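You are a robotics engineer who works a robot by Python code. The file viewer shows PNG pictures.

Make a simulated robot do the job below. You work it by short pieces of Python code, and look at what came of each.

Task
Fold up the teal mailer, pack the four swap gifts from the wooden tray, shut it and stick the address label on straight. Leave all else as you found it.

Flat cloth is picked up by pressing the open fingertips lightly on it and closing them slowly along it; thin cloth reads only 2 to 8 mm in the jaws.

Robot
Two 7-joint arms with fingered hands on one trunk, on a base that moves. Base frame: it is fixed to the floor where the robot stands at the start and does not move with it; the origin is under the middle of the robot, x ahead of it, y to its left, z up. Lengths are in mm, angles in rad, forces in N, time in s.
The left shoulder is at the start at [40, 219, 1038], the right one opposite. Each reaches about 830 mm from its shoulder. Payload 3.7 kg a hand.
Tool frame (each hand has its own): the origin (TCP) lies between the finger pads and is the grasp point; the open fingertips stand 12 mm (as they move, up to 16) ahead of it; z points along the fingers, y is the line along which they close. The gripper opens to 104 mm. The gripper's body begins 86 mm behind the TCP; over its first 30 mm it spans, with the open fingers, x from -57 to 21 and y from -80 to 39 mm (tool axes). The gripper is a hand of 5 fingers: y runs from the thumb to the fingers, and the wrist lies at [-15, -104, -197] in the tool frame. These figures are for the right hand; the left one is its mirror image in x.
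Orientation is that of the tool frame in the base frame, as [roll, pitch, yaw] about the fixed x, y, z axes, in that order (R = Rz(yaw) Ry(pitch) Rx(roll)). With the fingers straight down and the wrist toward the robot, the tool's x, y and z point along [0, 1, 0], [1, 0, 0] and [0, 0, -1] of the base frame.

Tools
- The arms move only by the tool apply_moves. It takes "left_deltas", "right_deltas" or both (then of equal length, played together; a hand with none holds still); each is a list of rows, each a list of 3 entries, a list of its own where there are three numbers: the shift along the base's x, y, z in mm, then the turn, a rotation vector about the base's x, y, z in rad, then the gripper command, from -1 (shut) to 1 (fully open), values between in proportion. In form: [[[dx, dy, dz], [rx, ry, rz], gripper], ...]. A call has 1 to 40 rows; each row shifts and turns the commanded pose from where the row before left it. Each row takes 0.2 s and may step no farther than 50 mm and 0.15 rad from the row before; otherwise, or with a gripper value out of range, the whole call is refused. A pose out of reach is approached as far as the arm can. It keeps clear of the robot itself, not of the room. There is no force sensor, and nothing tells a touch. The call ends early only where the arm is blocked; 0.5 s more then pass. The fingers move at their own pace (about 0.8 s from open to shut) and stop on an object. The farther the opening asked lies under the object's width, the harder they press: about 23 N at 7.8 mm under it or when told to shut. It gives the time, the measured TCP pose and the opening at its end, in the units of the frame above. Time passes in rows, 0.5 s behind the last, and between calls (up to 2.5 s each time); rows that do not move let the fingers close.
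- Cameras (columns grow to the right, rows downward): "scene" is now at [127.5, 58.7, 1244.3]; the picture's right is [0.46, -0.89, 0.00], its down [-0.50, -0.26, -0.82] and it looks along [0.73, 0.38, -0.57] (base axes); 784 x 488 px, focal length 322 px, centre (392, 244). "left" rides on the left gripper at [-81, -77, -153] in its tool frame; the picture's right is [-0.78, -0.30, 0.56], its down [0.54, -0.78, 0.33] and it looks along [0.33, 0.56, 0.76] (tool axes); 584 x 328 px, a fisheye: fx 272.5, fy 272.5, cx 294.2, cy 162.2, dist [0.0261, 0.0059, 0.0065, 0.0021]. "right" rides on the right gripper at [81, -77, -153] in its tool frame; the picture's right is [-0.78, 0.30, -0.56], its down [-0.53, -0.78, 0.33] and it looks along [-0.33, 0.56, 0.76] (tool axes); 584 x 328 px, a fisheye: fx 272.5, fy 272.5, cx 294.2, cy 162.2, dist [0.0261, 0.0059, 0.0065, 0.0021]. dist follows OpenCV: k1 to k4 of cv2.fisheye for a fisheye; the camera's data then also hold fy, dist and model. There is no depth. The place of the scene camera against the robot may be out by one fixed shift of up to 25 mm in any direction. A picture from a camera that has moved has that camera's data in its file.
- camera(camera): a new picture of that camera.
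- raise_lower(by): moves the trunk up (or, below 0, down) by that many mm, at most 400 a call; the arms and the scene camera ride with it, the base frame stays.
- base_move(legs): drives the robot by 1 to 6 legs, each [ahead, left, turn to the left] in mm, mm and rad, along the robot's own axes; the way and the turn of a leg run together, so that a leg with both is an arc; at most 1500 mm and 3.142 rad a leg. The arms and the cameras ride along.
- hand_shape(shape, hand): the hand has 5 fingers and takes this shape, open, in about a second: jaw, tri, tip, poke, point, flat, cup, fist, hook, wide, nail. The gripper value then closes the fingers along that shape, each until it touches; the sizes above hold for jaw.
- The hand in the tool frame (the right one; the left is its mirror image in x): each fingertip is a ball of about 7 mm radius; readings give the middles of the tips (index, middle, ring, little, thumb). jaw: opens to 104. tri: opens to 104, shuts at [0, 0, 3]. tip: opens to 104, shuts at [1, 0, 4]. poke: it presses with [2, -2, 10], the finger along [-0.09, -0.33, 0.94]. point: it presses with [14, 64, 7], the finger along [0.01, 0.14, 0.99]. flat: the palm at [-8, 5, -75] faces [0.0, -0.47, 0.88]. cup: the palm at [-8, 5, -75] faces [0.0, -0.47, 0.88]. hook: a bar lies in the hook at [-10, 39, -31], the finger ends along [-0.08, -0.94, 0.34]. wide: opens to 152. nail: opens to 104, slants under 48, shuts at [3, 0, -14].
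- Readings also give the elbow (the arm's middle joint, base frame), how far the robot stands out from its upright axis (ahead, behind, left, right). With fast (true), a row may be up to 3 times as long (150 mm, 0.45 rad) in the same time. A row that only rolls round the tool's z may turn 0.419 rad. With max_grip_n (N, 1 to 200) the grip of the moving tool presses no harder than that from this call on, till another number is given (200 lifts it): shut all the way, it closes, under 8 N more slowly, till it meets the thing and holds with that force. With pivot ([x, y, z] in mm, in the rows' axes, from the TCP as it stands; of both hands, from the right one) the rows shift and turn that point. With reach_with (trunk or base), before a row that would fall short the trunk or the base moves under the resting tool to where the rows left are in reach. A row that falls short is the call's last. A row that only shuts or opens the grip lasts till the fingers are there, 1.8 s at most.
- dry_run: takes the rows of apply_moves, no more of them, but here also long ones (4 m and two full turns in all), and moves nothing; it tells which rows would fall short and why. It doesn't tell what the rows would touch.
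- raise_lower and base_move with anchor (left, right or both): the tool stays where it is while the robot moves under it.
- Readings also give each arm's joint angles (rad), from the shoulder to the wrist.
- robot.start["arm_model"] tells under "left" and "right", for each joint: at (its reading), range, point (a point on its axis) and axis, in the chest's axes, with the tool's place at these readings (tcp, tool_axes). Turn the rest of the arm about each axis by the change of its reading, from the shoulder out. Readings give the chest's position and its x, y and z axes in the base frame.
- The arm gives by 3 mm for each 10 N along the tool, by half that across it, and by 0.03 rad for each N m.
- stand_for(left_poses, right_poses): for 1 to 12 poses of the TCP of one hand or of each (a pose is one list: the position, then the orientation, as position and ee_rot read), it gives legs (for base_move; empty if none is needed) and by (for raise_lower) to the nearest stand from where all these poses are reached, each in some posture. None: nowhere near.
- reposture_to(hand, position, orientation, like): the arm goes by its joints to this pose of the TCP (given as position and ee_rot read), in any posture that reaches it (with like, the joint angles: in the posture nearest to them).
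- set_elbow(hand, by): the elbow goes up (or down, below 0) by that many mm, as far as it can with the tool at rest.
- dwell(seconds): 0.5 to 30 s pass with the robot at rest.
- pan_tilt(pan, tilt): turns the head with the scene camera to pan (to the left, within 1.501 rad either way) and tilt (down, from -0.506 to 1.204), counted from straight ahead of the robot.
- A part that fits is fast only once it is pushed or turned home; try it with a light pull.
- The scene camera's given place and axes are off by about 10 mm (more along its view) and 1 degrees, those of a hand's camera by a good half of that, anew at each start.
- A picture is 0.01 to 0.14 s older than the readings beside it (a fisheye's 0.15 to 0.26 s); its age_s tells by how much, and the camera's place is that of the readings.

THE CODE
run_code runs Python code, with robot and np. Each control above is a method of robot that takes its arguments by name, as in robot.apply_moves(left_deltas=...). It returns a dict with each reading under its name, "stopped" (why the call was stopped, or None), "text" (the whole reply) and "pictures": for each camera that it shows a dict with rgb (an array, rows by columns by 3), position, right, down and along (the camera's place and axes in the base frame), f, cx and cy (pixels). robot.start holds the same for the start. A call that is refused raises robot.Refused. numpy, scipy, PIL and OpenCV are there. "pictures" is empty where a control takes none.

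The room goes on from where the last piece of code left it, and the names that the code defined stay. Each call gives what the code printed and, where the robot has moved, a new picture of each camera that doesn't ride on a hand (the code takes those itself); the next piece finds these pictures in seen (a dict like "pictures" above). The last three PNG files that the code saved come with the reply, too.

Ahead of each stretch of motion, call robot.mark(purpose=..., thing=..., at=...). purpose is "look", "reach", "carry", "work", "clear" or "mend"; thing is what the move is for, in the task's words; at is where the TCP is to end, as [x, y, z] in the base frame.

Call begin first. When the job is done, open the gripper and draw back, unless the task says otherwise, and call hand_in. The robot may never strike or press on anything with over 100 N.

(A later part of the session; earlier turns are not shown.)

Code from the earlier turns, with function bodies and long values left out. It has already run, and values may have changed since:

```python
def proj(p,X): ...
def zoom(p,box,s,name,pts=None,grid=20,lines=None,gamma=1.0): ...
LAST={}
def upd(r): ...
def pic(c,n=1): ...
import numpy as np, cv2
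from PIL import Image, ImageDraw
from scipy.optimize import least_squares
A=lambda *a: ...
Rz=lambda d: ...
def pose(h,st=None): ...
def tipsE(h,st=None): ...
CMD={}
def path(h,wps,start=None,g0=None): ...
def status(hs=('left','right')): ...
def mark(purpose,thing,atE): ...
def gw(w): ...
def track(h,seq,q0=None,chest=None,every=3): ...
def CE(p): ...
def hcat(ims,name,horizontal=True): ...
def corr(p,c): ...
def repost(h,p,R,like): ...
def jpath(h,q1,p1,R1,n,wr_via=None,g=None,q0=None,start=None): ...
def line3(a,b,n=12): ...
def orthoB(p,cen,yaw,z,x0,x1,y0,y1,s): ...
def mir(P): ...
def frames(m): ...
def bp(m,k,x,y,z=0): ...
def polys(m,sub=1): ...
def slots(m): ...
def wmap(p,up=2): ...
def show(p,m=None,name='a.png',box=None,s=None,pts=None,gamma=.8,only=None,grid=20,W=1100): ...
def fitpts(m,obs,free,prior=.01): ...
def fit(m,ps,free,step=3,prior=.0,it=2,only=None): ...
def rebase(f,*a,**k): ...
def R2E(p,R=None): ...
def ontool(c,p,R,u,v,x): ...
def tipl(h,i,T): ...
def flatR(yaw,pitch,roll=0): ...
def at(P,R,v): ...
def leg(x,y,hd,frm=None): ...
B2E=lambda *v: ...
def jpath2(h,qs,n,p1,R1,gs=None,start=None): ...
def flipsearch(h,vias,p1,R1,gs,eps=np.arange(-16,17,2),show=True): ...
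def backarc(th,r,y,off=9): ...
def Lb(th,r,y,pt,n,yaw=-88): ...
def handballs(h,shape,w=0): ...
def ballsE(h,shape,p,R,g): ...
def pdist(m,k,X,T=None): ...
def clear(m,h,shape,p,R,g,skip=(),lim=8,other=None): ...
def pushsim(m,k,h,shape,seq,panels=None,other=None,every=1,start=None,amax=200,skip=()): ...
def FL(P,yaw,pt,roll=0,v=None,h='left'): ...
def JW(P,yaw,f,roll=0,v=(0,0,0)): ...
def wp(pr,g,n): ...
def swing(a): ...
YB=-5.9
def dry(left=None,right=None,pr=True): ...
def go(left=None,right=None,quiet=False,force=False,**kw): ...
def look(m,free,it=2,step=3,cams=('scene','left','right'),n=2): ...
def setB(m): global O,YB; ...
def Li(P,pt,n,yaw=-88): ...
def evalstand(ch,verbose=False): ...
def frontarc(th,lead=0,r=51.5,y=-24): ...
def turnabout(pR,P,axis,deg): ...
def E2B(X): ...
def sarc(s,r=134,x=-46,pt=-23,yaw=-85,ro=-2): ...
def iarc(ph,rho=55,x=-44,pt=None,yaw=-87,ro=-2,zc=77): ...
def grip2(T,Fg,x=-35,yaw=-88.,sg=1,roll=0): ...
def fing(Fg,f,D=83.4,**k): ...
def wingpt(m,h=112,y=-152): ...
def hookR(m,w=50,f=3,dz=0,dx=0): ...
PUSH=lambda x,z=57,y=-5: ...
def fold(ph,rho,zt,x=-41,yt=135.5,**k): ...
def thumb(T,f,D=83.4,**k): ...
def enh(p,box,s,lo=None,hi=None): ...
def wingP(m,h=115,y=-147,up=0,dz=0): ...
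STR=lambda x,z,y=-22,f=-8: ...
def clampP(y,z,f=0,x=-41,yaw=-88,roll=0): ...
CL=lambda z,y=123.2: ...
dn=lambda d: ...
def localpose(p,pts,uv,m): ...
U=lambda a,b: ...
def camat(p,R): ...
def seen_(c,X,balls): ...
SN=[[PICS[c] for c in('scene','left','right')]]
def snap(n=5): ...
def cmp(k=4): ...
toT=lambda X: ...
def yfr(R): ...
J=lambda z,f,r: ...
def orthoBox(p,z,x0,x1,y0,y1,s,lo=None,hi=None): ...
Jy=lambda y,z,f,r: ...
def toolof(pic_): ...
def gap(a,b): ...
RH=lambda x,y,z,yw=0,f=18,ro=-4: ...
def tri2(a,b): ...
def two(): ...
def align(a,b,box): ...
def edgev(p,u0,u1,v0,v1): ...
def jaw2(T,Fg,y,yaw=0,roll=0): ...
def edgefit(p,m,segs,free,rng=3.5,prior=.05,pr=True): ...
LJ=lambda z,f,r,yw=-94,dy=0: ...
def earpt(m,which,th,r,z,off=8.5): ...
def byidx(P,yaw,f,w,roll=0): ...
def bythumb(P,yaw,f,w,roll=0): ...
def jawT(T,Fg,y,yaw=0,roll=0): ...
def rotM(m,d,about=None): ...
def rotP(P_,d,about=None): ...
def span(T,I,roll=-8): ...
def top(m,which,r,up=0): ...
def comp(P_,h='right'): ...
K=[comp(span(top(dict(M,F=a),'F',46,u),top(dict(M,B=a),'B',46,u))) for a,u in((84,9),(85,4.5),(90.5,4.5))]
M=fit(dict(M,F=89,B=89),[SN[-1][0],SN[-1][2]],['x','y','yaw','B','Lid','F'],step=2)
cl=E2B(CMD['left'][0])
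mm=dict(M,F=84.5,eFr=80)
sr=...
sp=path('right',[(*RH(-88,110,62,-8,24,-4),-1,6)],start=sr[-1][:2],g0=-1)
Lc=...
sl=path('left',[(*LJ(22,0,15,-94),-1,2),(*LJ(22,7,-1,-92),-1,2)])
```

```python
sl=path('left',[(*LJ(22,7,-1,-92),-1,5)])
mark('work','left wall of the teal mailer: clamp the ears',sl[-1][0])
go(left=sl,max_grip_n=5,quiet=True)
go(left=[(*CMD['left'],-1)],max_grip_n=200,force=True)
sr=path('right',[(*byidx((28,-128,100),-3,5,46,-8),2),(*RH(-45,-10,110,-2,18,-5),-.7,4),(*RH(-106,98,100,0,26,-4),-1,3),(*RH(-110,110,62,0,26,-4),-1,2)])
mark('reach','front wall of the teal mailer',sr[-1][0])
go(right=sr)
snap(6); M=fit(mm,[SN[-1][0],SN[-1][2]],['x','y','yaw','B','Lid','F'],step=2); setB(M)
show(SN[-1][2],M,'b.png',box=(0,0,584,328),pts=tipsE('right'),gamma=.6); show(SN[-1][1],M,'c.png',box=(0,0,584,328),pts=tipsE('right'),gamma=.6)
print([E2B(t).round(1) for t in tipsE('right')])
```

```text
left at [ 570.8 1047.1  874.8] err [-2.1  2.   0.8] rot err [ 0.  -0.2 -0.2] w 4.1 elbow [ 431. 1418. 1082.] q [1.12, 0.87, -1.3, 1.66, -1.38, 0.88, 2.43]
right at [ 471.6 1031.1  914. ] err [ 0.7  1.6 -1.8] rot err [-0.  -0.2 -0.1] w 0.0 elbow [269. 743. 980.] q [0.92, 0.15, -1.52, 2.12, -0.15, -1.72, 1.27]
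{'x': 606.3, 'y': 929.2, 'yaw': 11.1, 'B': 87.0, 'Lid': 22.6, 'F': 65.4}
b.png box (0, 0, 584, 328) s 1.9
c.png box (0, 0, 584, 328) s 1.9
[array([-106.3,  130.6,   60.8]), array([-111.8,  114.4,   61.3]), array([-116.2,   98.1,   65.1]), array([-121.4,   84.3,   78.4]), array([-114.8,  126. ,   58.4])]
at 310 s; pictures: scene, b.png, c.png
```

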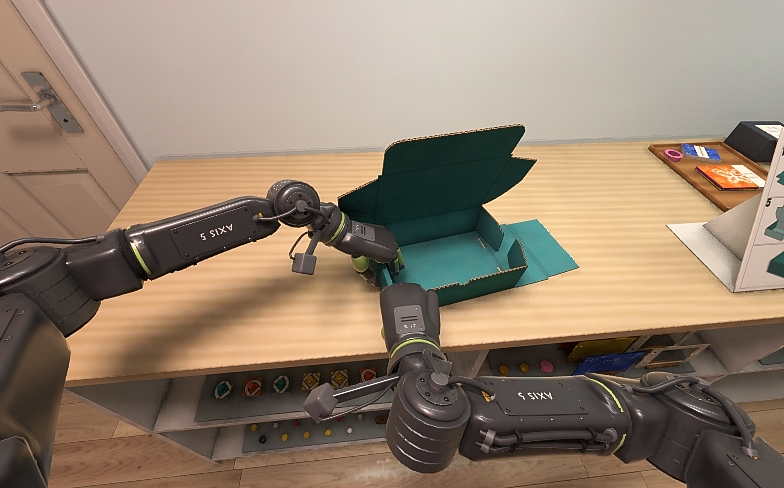

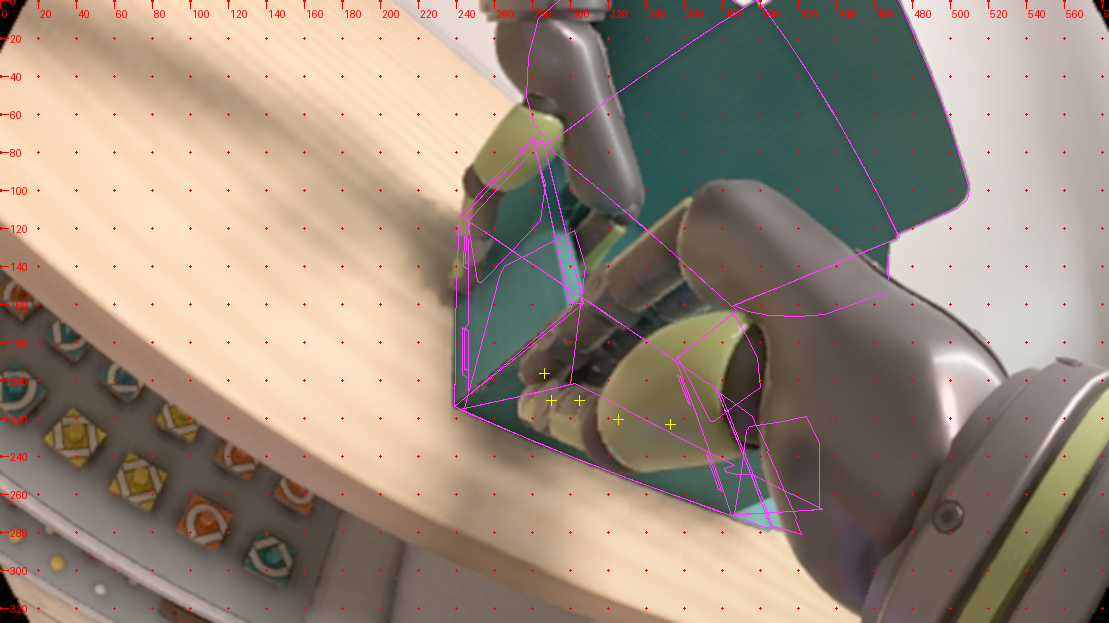

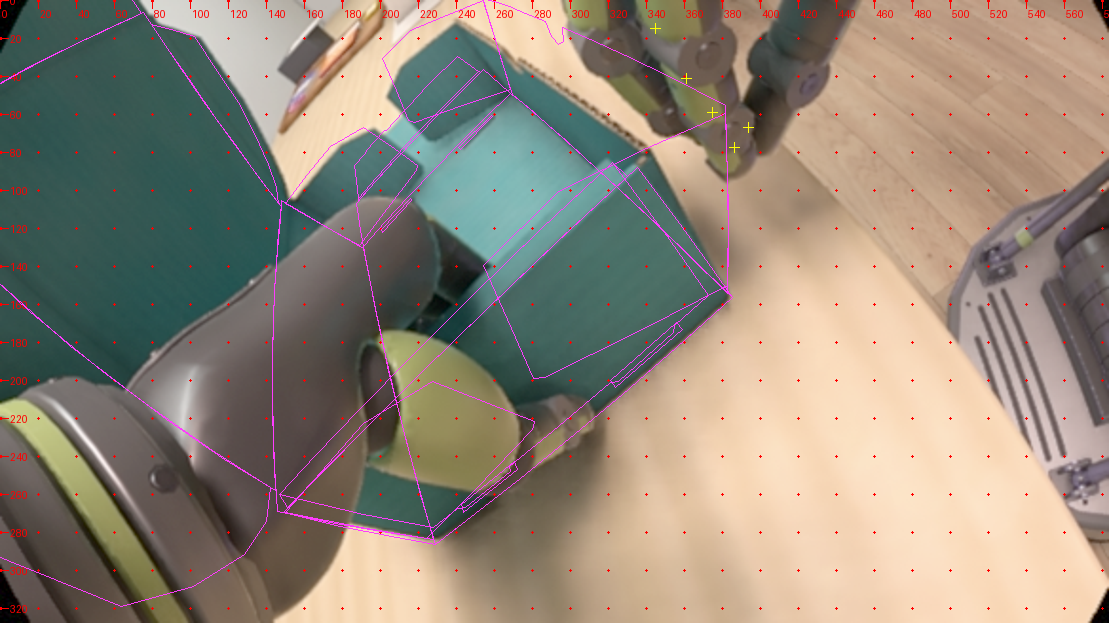

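```python
M=fit(dict(M,F=85),[SN[-1][0],SN[-1][2]],['x','y','yaw','B','Lid'],step=1.5); setB(M)
pl,pr=SN[-1][1],SN[-1][2]
print('S top',tri2((334.5,91),(303,160)),'S bottom',tri2((383.5,155),(238.5,214)))
print(yfr(CMD['right'][1]),E2B(tipsE('right')[0]))
Lc=('left','jaw',*CMD['left'][:2],gw(10))
sp=path('right',[(*comp(RH(-108,113,62,-9,26,-4)),-1,1),(*comp(RH(-94,113,62,-9,26,-4)),-1,3)])
pushsim(M,'F','right','jaw',sp,other=Lc)
mark('work','front wall of the teal mailer: stand it upright',sp[-1][0])
go(right=sp); status(['left'])
snap(6)
hcat([enh(s[1],(290,50,400,170),6) for s in SN[-2:]],'a.png')
M=fit(dict(M,F=89),[SN[-1][0],SN[-1][2]],['x','y','yaw','B','Lid'],step=1.5); setB(M)
show(SN[-1][0],M,'b.png')
```

```text
{'x': 607.4, 'y': 928.5, 'yaw': 10.9, 'B': 86.7, 'Lid': 23.1}
S top (array([-81.7, 127. ,  76.1]), [array([-2. , -2.5]), array([-2.1,  0.2])]) S bottom (array([-82.8, 126.3,   0.1]), [array([0.9, 1.1]), array([1.1, 0.1])])
[-10.  26.  -4.] [-107.7  131.1   60.8]
0 F 85  []
1 F 85  []
2 F 86 F by index at (-157,112,-7) ['eFl-index 7']
3 F 91 F by index at (-156,113,-8) ['eFl-index 7', 'Pl-index 6', 'Il-index 5']
right at [ 484.8 1016.   916.2] err [-2.1  0.3  0.4] rot err [ 0.  -0.  -0.1] w 0.0 elbow [263. 723. 988.] q [0.95, 0.2, -1.5, 2.11, -0.1, -1.65, 1.26]
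left at [ 573.6 1048.7  873.6] err [ 0.7  3.6 -0.4] rot err [ 0.  -0.1  0.6] w 3.2 elbow [ 433. 1422. 1080.] q [1.12, 0.87, -1.3, 1.66, -1.38, 0.88, 2.44]
{'x': 612.4, 'y': 928.1, 'yaw': 12.9, 'B': 85.3, 'Lid': 23.7}
b.png box (315, 101, 596, 337) s 3.7
at 312 s; pictures: scene, a.png, b.png
```

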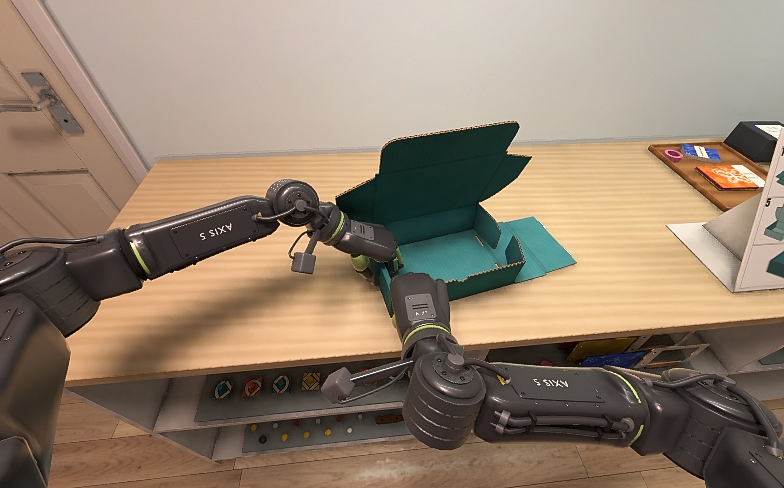

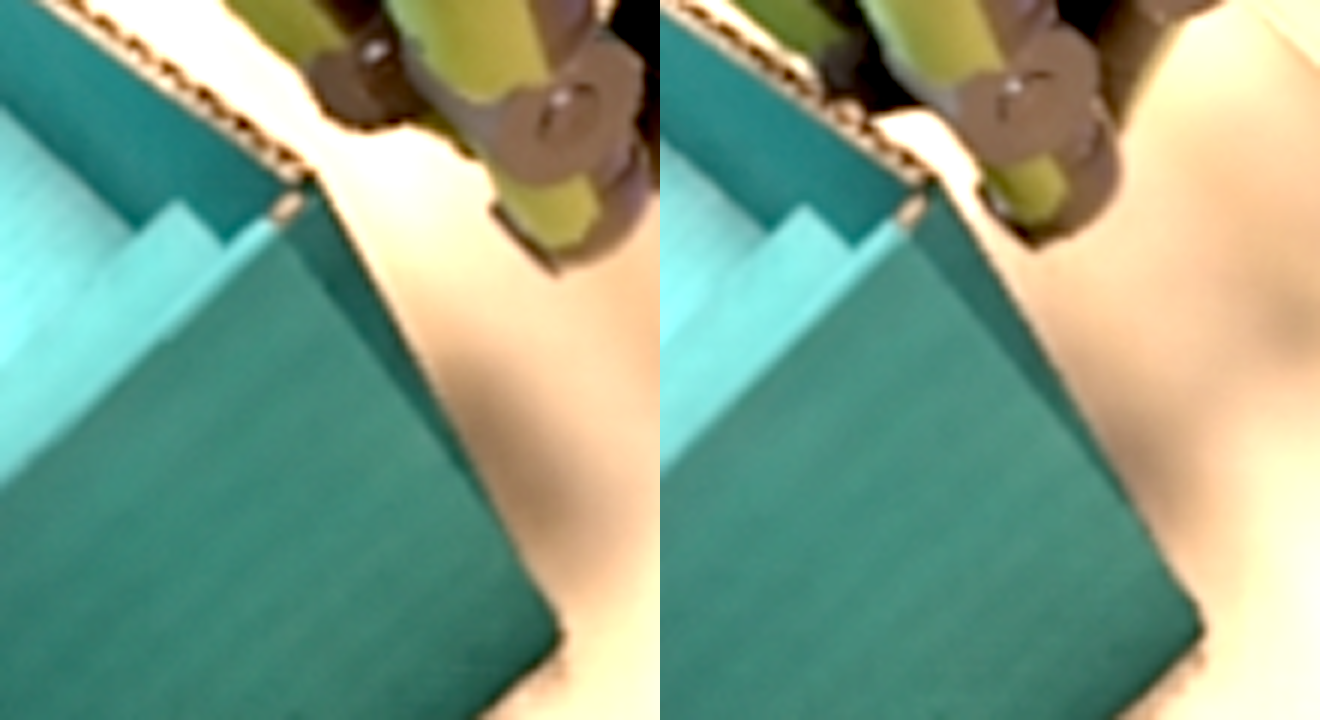

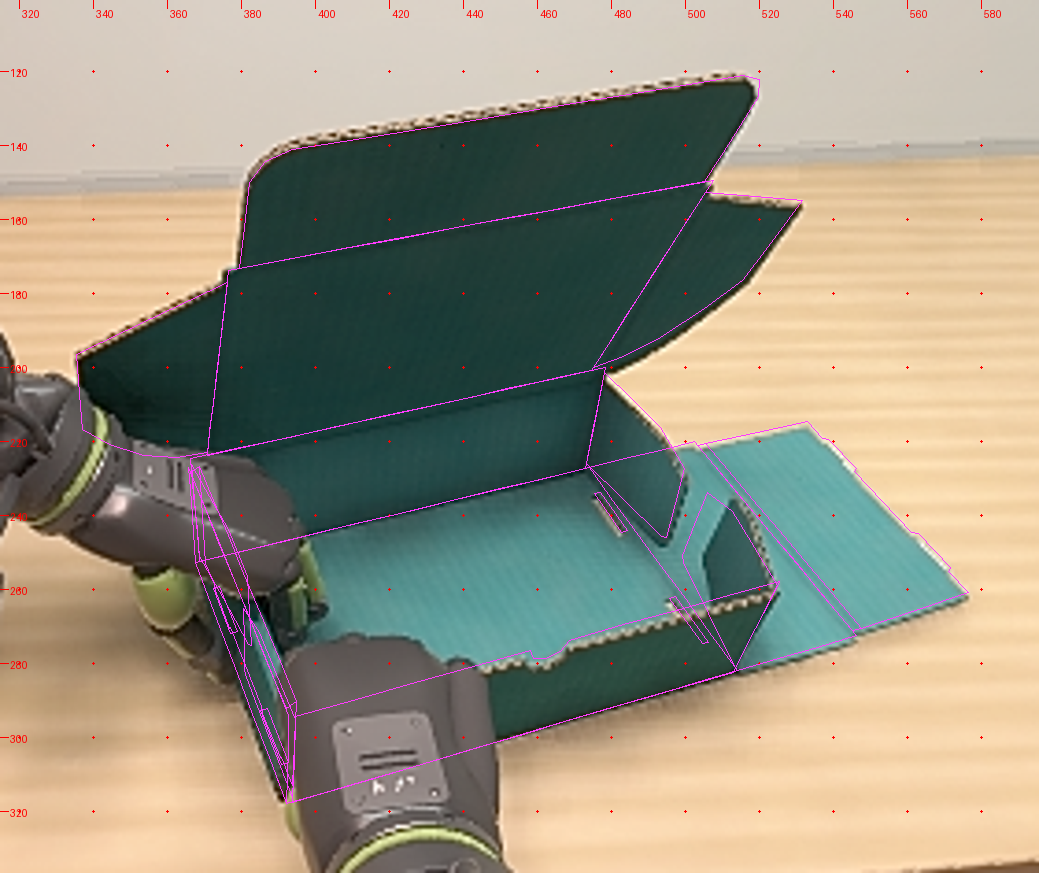

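```python
p=pic('left',10)
zoom(p,(190,0,400,170),6,'a.png',gamma=.6,grid=10)
zoom(SN[-2][1],(190,0,400,170),6,'b.png',gamma=.6,grid=10)
print(LAST['left_fingertips'],LAST['right_fingertips'])
```

```text
[[-2.4, 9.6, 3.7], [10.5, 9.1, 2.8], [27.2, 5.5, -1.8], [43.1, 6.4, -12.2], [0.5, -9.2, 2.7]] [[5.5, 4.7, 4.0], [-10.8, 1.7, 2.6], [-28.1, 2.6, -0.2], [-43.5, 6.1, -12.3], [-0.8, -0.3, 1.9]]
at 312 s; pictures: a.png, b.png
```

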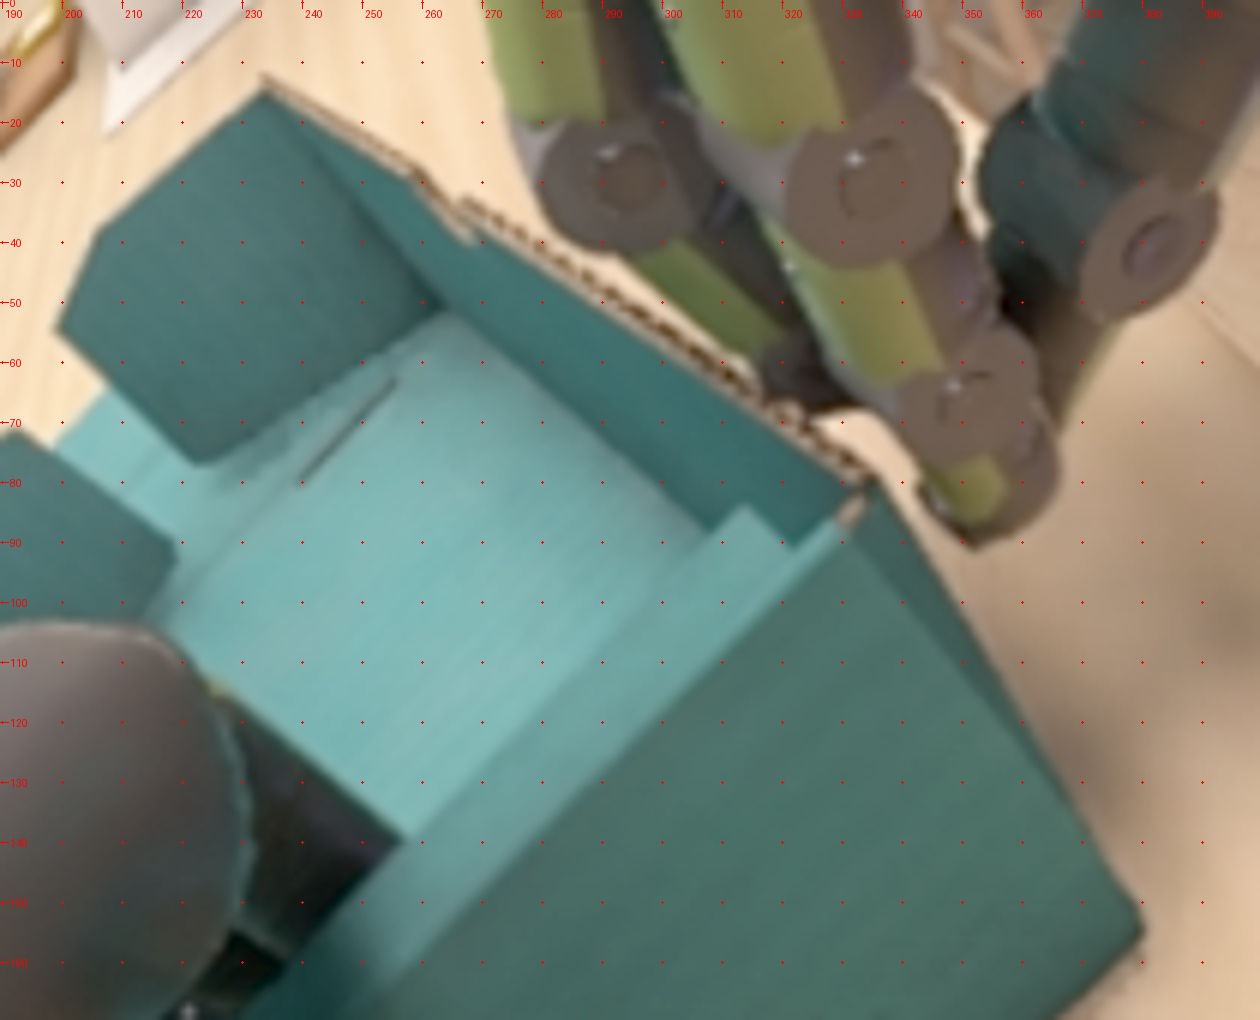

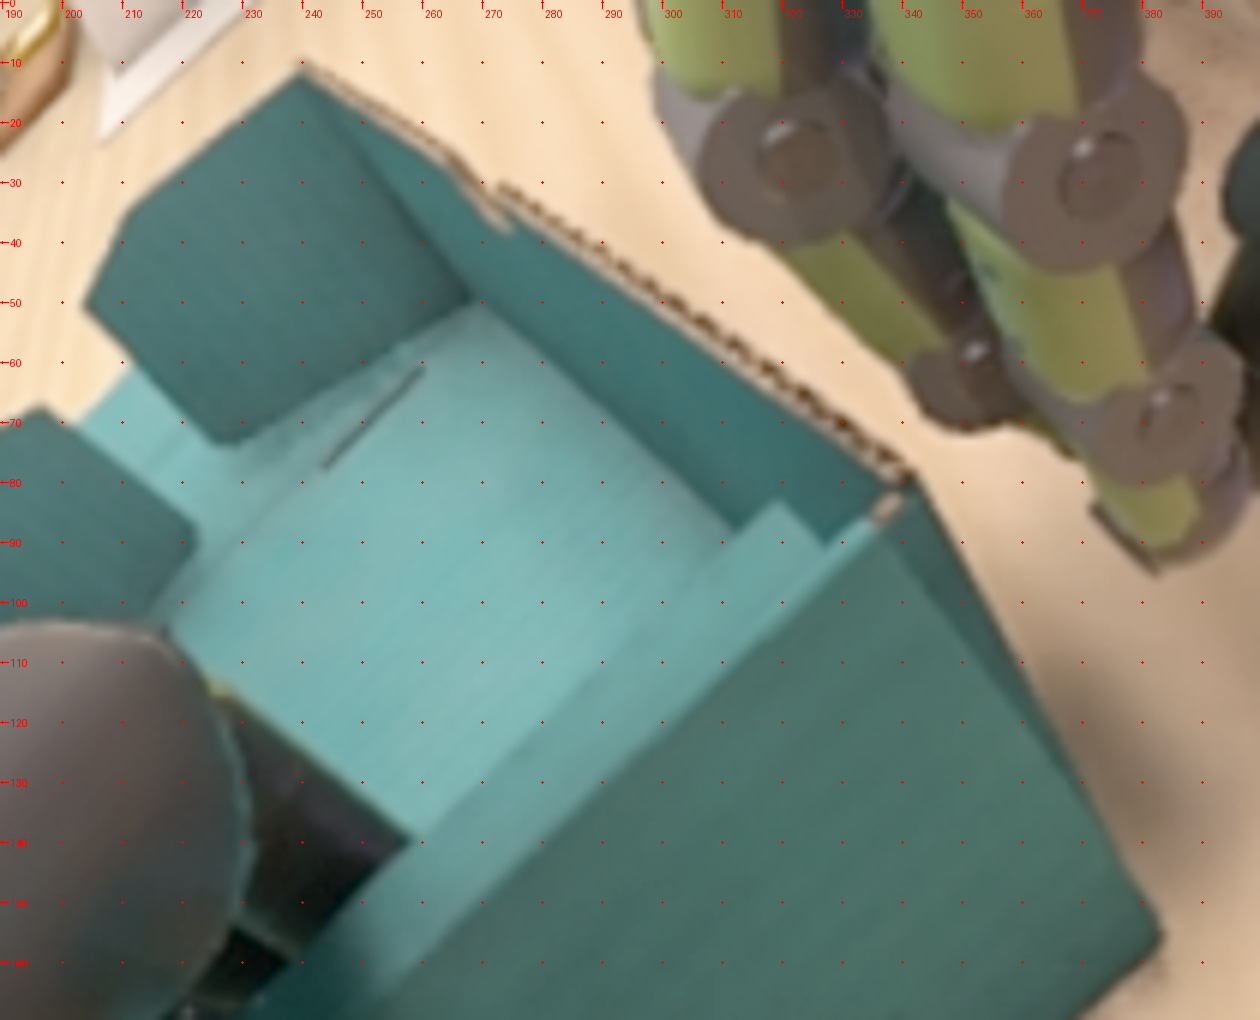

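```python
def fit3(m,obs,free,prior=.03):
    x0=A([m[k] for k in free]); cs={id(o[0]):CE(o[0]) for o in obs}
    def f(x):
        T=frames(dict(m,**dict(zip(free,x))))
        return np.concatenate([proj(cs[id(p)],T[k][0]@A(q)+T[k][1])-uv for p,k,q,uv in obs]+[(x-x0)*prior])
    o=least_squares(f,x0); m=dict(m); m.update({k:round(float(v),1) for k,v in zip(free,o.x)}); print({k:m[k] for k in free},'res',o.fun[:2*len(obs)].round(1)); return m
for pp,uv in((p,[(336,80),(331,90),(380.5,154),(233.5,13),(263.5,51),(255.5,63),(239,80),(313.5,84)]),(SN[-2][1],[(342.5,79.5),(336.5,89),(383.5,155),(240,10),(269,49.5),(260,61),(243.5,77.5),(319.5,83)])):
    P3=[('F',(-156.5,123.5,-1)),('Sl',(-81.5,201.5,-1)),('Sl',(-81.5,126.3,-1)),('F',(-156.5,-123.5,0)),('base',(-80.5,-122.5,1)),('base',(-60,-120,1)),('base',(-26.5,-120,1)),('Pl',(-78,207.2,-1))]
    m=fit3(dict(M,F=86,z=851),[(pp,k,q,u) for (k,q),u in zip(P3,uv)],['x','y','z','yaw','pitch','roll','F','Pl'])
```

```text
{'x': 614.0, 'y': 926.3, 'z': 848.9, 'yaw': 12.4, 'pitch': 0.5, 'roll': -0.2, 'F': 85.7, 'Pl': 48.9} res [-0.7 -1.3 -1.5 -0.4 -0.3  0.4 -1.3 -0.5  1.6  0.9 -0.1 -0.2 -0.1 -0.2  2.4  1.4]
{'x': 606.8, 'y': 922.8, 'z': 847.4, 'yaw': 10.8, 'pitch': -0.4, 'roll': 0.2, 'F': 85.5, 'Pl': 49.5} res [-0.8 -1.6 -1.2 -0.1 -0.4  0.4 -1.2 -0.3  1.3  0.7  0.2 -0.2 -0.3 -0.2  2.3  1.4]
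at 312 s; pictures: none, as the robot has not moved
```

```python
mark('work','front wall of the teal mailer: stand it upright',CMD['right'][0])
go(left=[(*CMD['left'],-1)]*2,max_grip_n=6,force=True); status(['right'])
snap(6); p=SN[-1][1]
zoom(p,(190,0,400,170),6,'a.png',gamma=.6,grid=10)
print(LAST['left_fingertips'])
M=fit(dict(M,F=88),[SN[-1][0],SN[-1][2]],['x','y','yaw','B','Lid'],step=1.5); setB(M)
```

```text
left at [ 573.5 1048.6  873.7] err [ 0.5  3.4 -0.3] rot err [-0.  -0.1  0.6] w 4.3 elbow [ 433. 1422. 1080.] q [1.12, 0.88, -1.3, 1.66, -1.38, 0.88, 2.44]
right at [ 486.6 1017.4  916.2] err [-0.4  1.8  0.4] rot err [ 0.  -0.2 -0. ] w 0.0 elbow [263. 723. 988.] q [0.95, 0.2, -1.5, 2.11, -0.1, -1.65, 1.26]
[[-7.0, 11.9, 3.6], [11.1, 8.9, 3.4], [25.6, 5.6, -3.1], [43.1, 6.4, -12.2], [0.2, -10.7, 2.9]]
{'x': 614.4, 'y': 931.8, 'yaw': 13.0, 'B': 86.2, 'Lid': 23.2}
at 313 s; pictures: scene, a.png
```

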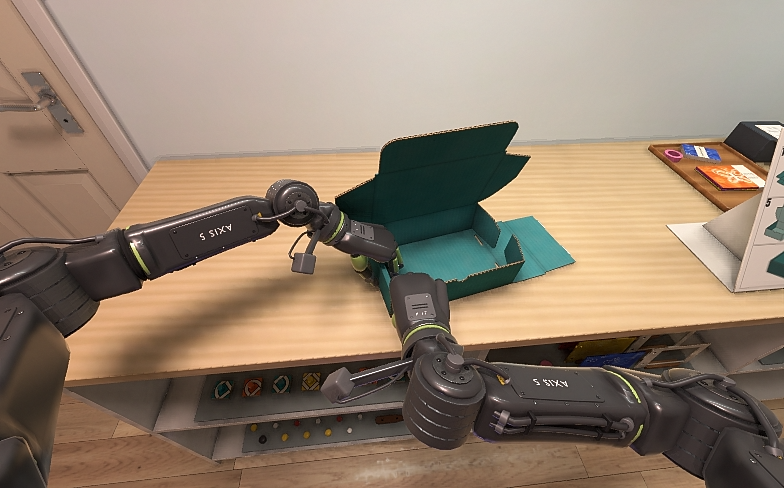

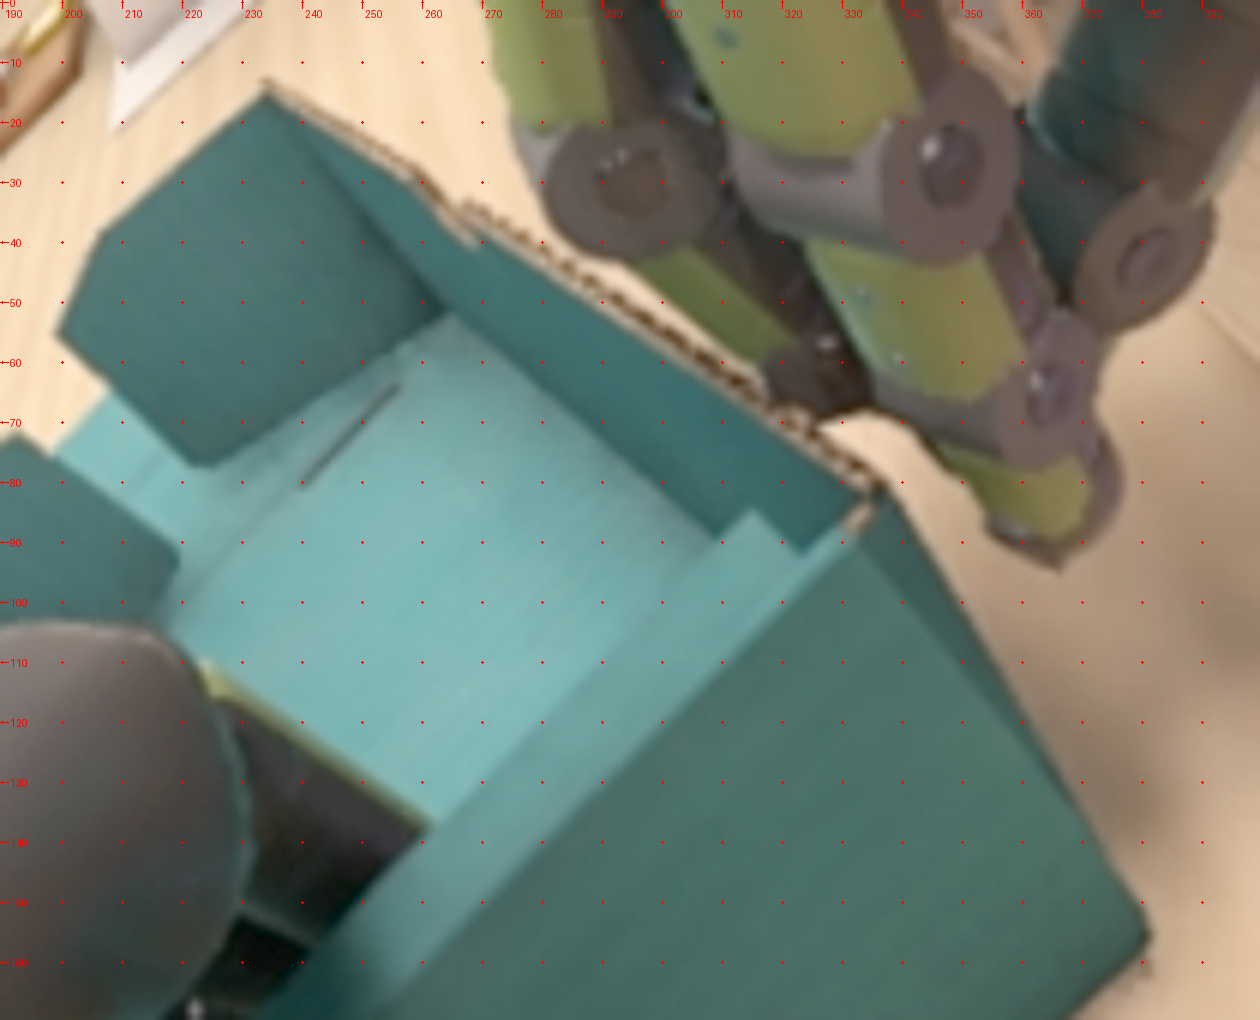

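```python
pc,Rc=CMD['right']; ex,ey=Rz(YB)[:,0],Rz(YB)[:,1]
sp=path('right',[(pc+ey*10-ex*1,Rc,gw(3),1),(pc+ey*11+ex*7,Rc,gw(3),3)])
mark('work','front wall of the teal mailer: stand it upright',sp[-1][0])
go(right=sp); status(['left'])
snap(6); p=SN[-1][1]
zoom(p,(190,0,400,170),6,'a.png',gamma=.6,grid=10)
M=fit(dict(M,F=88),[SN[-1][0],SN[-1][2]],['x','y','yaw','B','Lid'],step=1.5); setB(M)
print([E2B(t).round(1) for t in tipsE('right')])
```

```text
right at [ 490.2 1029.6  915.4] err [-1.1  1.7 -0.4] rot err [-0.  -0.  -0.1] w 2.4 elbow [271. 737. 985.] q [0.94, 0.16, -1.5, 2.07, -0.11, -1.66, 1.26]
left at [ 573.9 1048.8  874.1] err [0.9 3.6 0.1] rot err [-0.1 -0.2  0.4] w 5.2 elbow [ 433. 1422. 1080.] q [1.12, 0.87, -1.3, 1.66, -1.38, 0.88, 2.44]
{'x': 607.5, 'y': 928.8, 'yaw': 7.5, 'B': 86.8, 'Lid': 22.8}
[array([-94.2, 120.9,  62.4]), array([-100.3,  102.8,   63.9]), array([-98.5,  86. ,  69. ]), array([-103.9,   73.1,   82.3]), array([-100.3,  113.7,   67.3])]
at 314 s; pictures: scene, a.png
```

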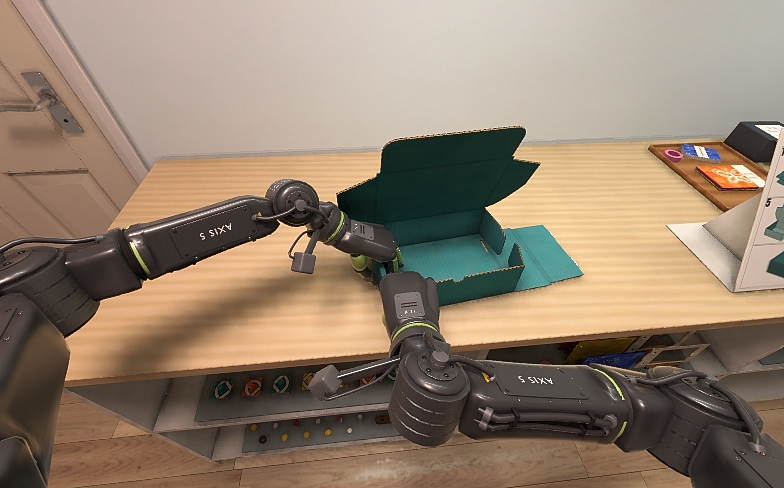

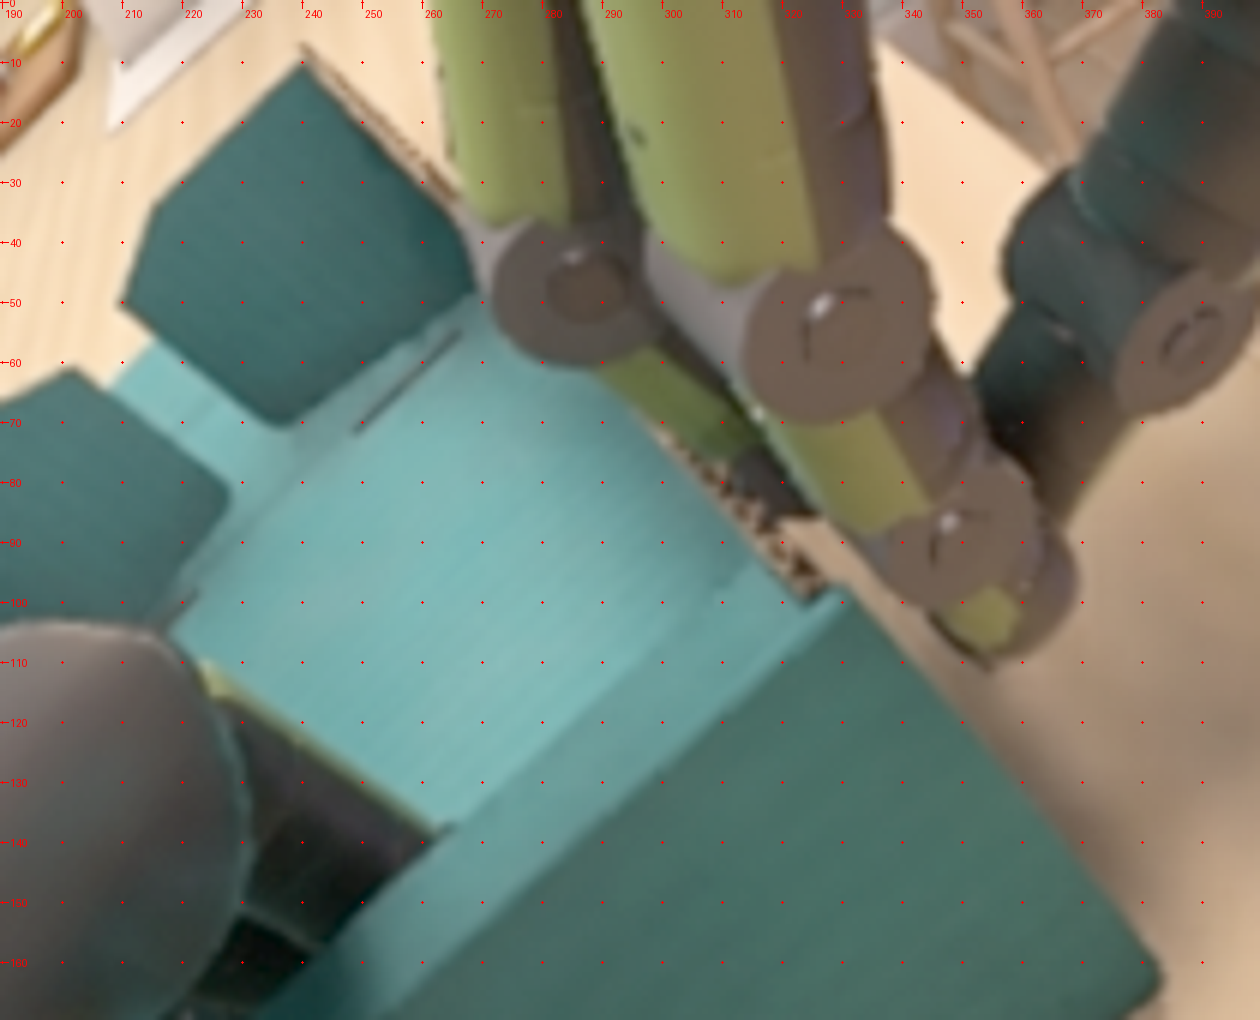

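```python
M['F']=91
go(left=[(*CMD['left'],-1)],max_grip_n=12,force=True,quiet=True)
IDX=A(6,8,4)
RH=lambda x,y,z,yw=0,f=18,ro=-4: JW((x,y,z),yw,f,ro,IDX)
Lc=('left','jaw',*CMD['left'][:2],gw(10))
sr=path('right',[(*comp(RH(-100,119,78,-4,25,-4)),gw(2),1),(*comp(RH(-94,119,98,-3,24,-4)),gw(2),1),(*comp(RH(-68,119,96,-2,22,-4)),gw(2),2)])
for b in sr: print(E2B(b[0]).round(0),clear(M,'right','jaw',*b,other=Lc,lim=8))
mark('reach','top of the left inner wall of the teal mailer',sr[-1][0])
go(right=sr,max_grip_n=200); status(['left'])
snap(6); M=fit(M,[SN[-1][0],SN[-1][2]],['x','y','yaw','B','Lid'],step=1.5); setB(M)
pl,pr=SN[-1][1],SN[-1][2]
zoom(pl,(270,50,400,180),6,'t0.png',gamma=.6,grid=10); zoom(pr,(195,140,325,270),6,'t1.png',gamma=.6,grid=10)
hcat([Image.open('t0.png'),Image.open('t1.png')],'a.png'); print(E2B(tipsE('right')[0]),LAST['right_fingertips'])
```

```text
[-108.  112.   79.] []
[-102.  112.   99.] []
[-91. 112.  99.] []
[-76. 112.  97.] ['HANDS index-palm 17']
right at [ 518.  1031.7  948.1] err [ 0.3  2.  -1. ] rot err [ 0.1  0.1 -0. ] w 0.0 elbow [ 292.  736. 1013.] q [1.04, 0.14, -1.37, 2.02, 0.12, -1.6, 1.14]
left at [ 570.6 1046.2  873.4] err [-2.4  1.  -0.6] rot err [-0.   0.2  0. ] w 3.5 elbow [ 434. 1420. 1082.] q [1.13, 0.87, -1.3, 1.66, -1.38, 0.89, 2.44]
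{'x': 605.0, 'y': 927.5, 'yaw': 9.0, 'B': 87.6, 'Lid': 22.7}
[-66.7 123.9  92.2] [[7.8, 0.8, 4.0], [-10.9, 5.4, 4.9], [-27.8, 3.4, 0.3], [-43.2, 4.2, -12.2], [-2.2, 4.2, 0.6]]
at 323 s; pictures: scene, t0.png, t1.png, a.png
```

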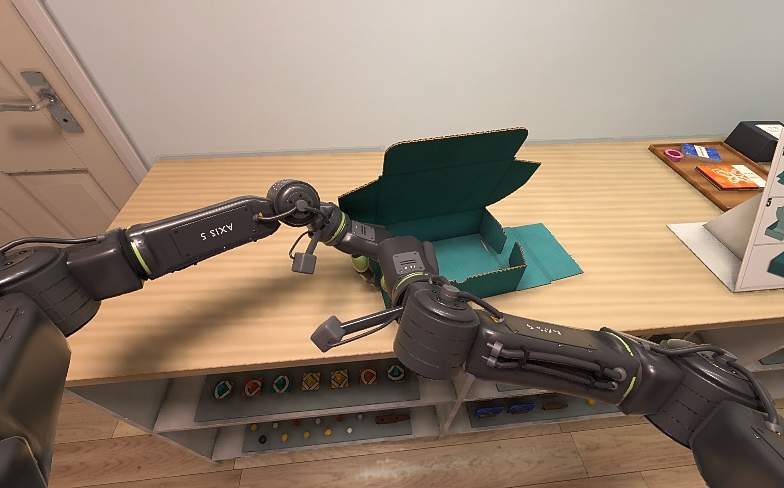

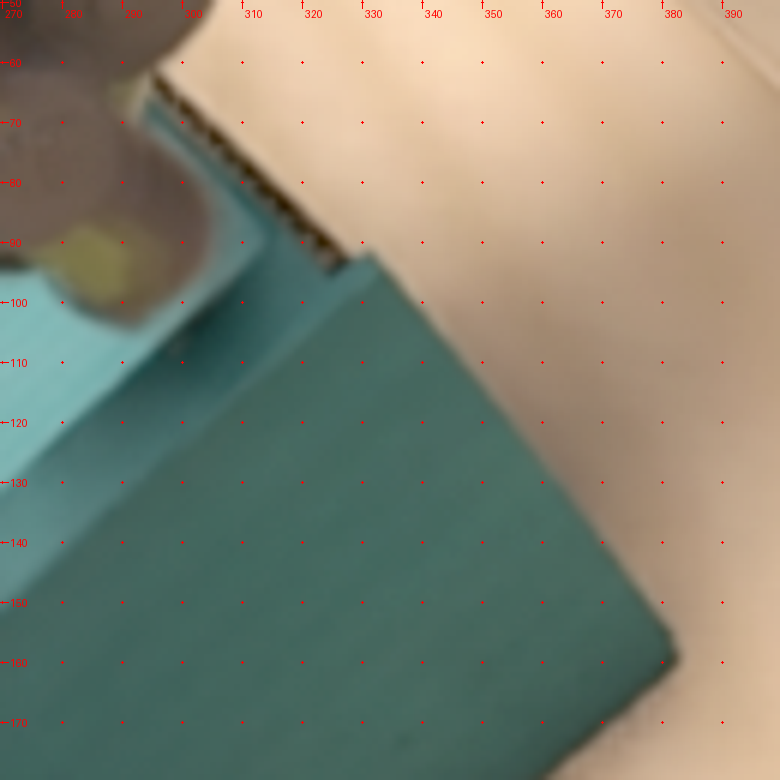

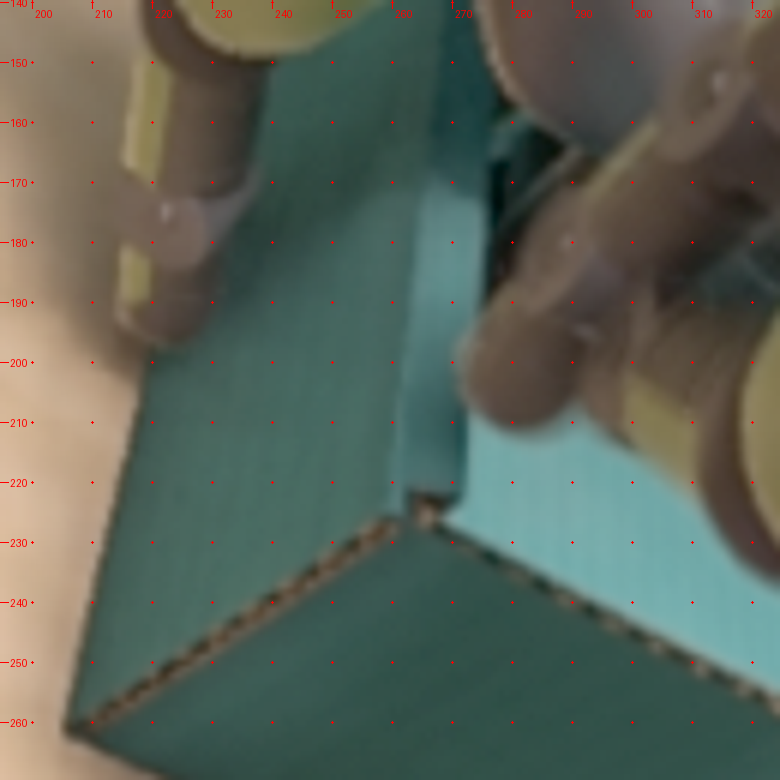

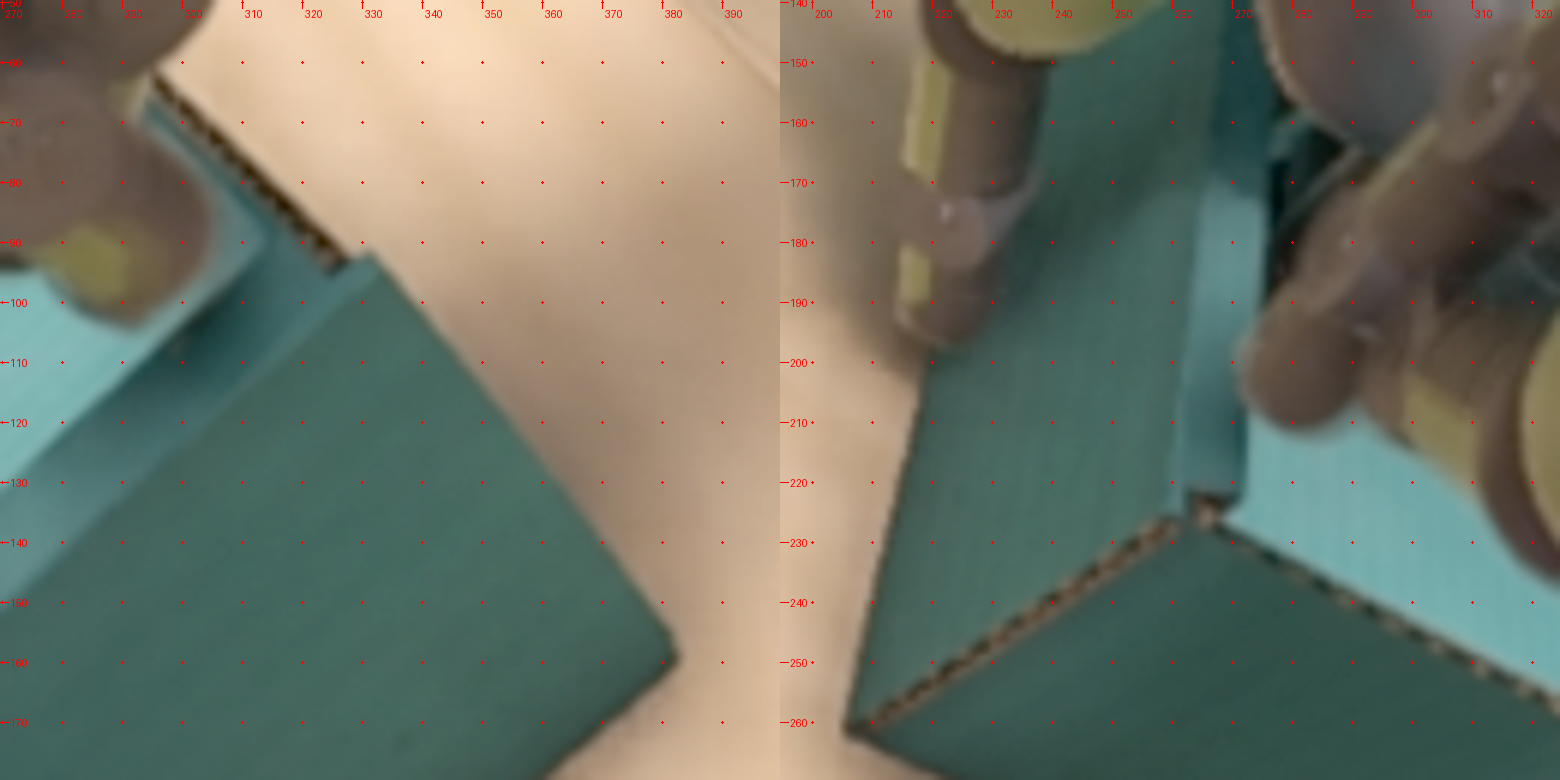

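```python
mark('reach','top of the left inner wall of the teal mailer',CMD['right'][0])
r=upd(robot.hand_shape(shape='poke',hand='right')); print(r['text'][:200],LAST['right_fingertips'],LAST['right_gripper_width']); status()
snap(4)
pl,pr=SN[-1][1],SN[-1][2]
zoom(pl,(250,40,380,170),6,'t0.png',gamma=.6,grid=10); zoom(pr,(215,130,345,260),6,'t1.png',gamma=.6,grid=10)
hcat([Image.open('t0.png'),Image.open('t1.png')],'a.png'); print([E2B(t).round(1) for t in tipsE('right')])
```

```text
time_s: 325.5
left_position: [-493.7, 1084.9, 873.6]
left_ee_rot: [3.02, 0.024, 0.906]
left_gripper_width: 3.0
left_shape: jaw
left_fingertips: [[-6.5, 10.3, 5.3], [11.8, 8.9, 2.5], [26.8, 6.8, 0.1],  [[1.7, 5.6, 5.4], [-9.5, -3.1, -41.7], [-25.2, -6.7, -49.5], [-38.9, -9.3, -56.0], [10.1, 1.0, -37.5]] 0.0
left at [ 570.3 1046.6  873.6] err [-2.6  1.5 -0.4] rot err [0.  0.4 0.1] w 3.0 elbow [ 434. 1420. 1082.] q [1.13, 0.87, -1.3, 1.66, -1.37, 0.89, 2.44]
right at [ 517.9 1031.5  947.7] err [ 0.2  1.8 -1.4] rot err [-0.1  0.1 -0. ] w 0.0 elbow [ 292.  736. 1013.] q [1.04, 0.14, -1.37, 2.02, 0.12, -1.6, 1.14]
[array([-62.4, 117.2,  92.7]), array([-88.8, 111. , 133.8]), array([-96.3,  96.3, 140.7]), array([-102.3,   83.4,  146.6]), array([-81.7, 129.8, 130.1])]
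at 325 s; pictures: scene, t0.png, t1.png, a.png
```

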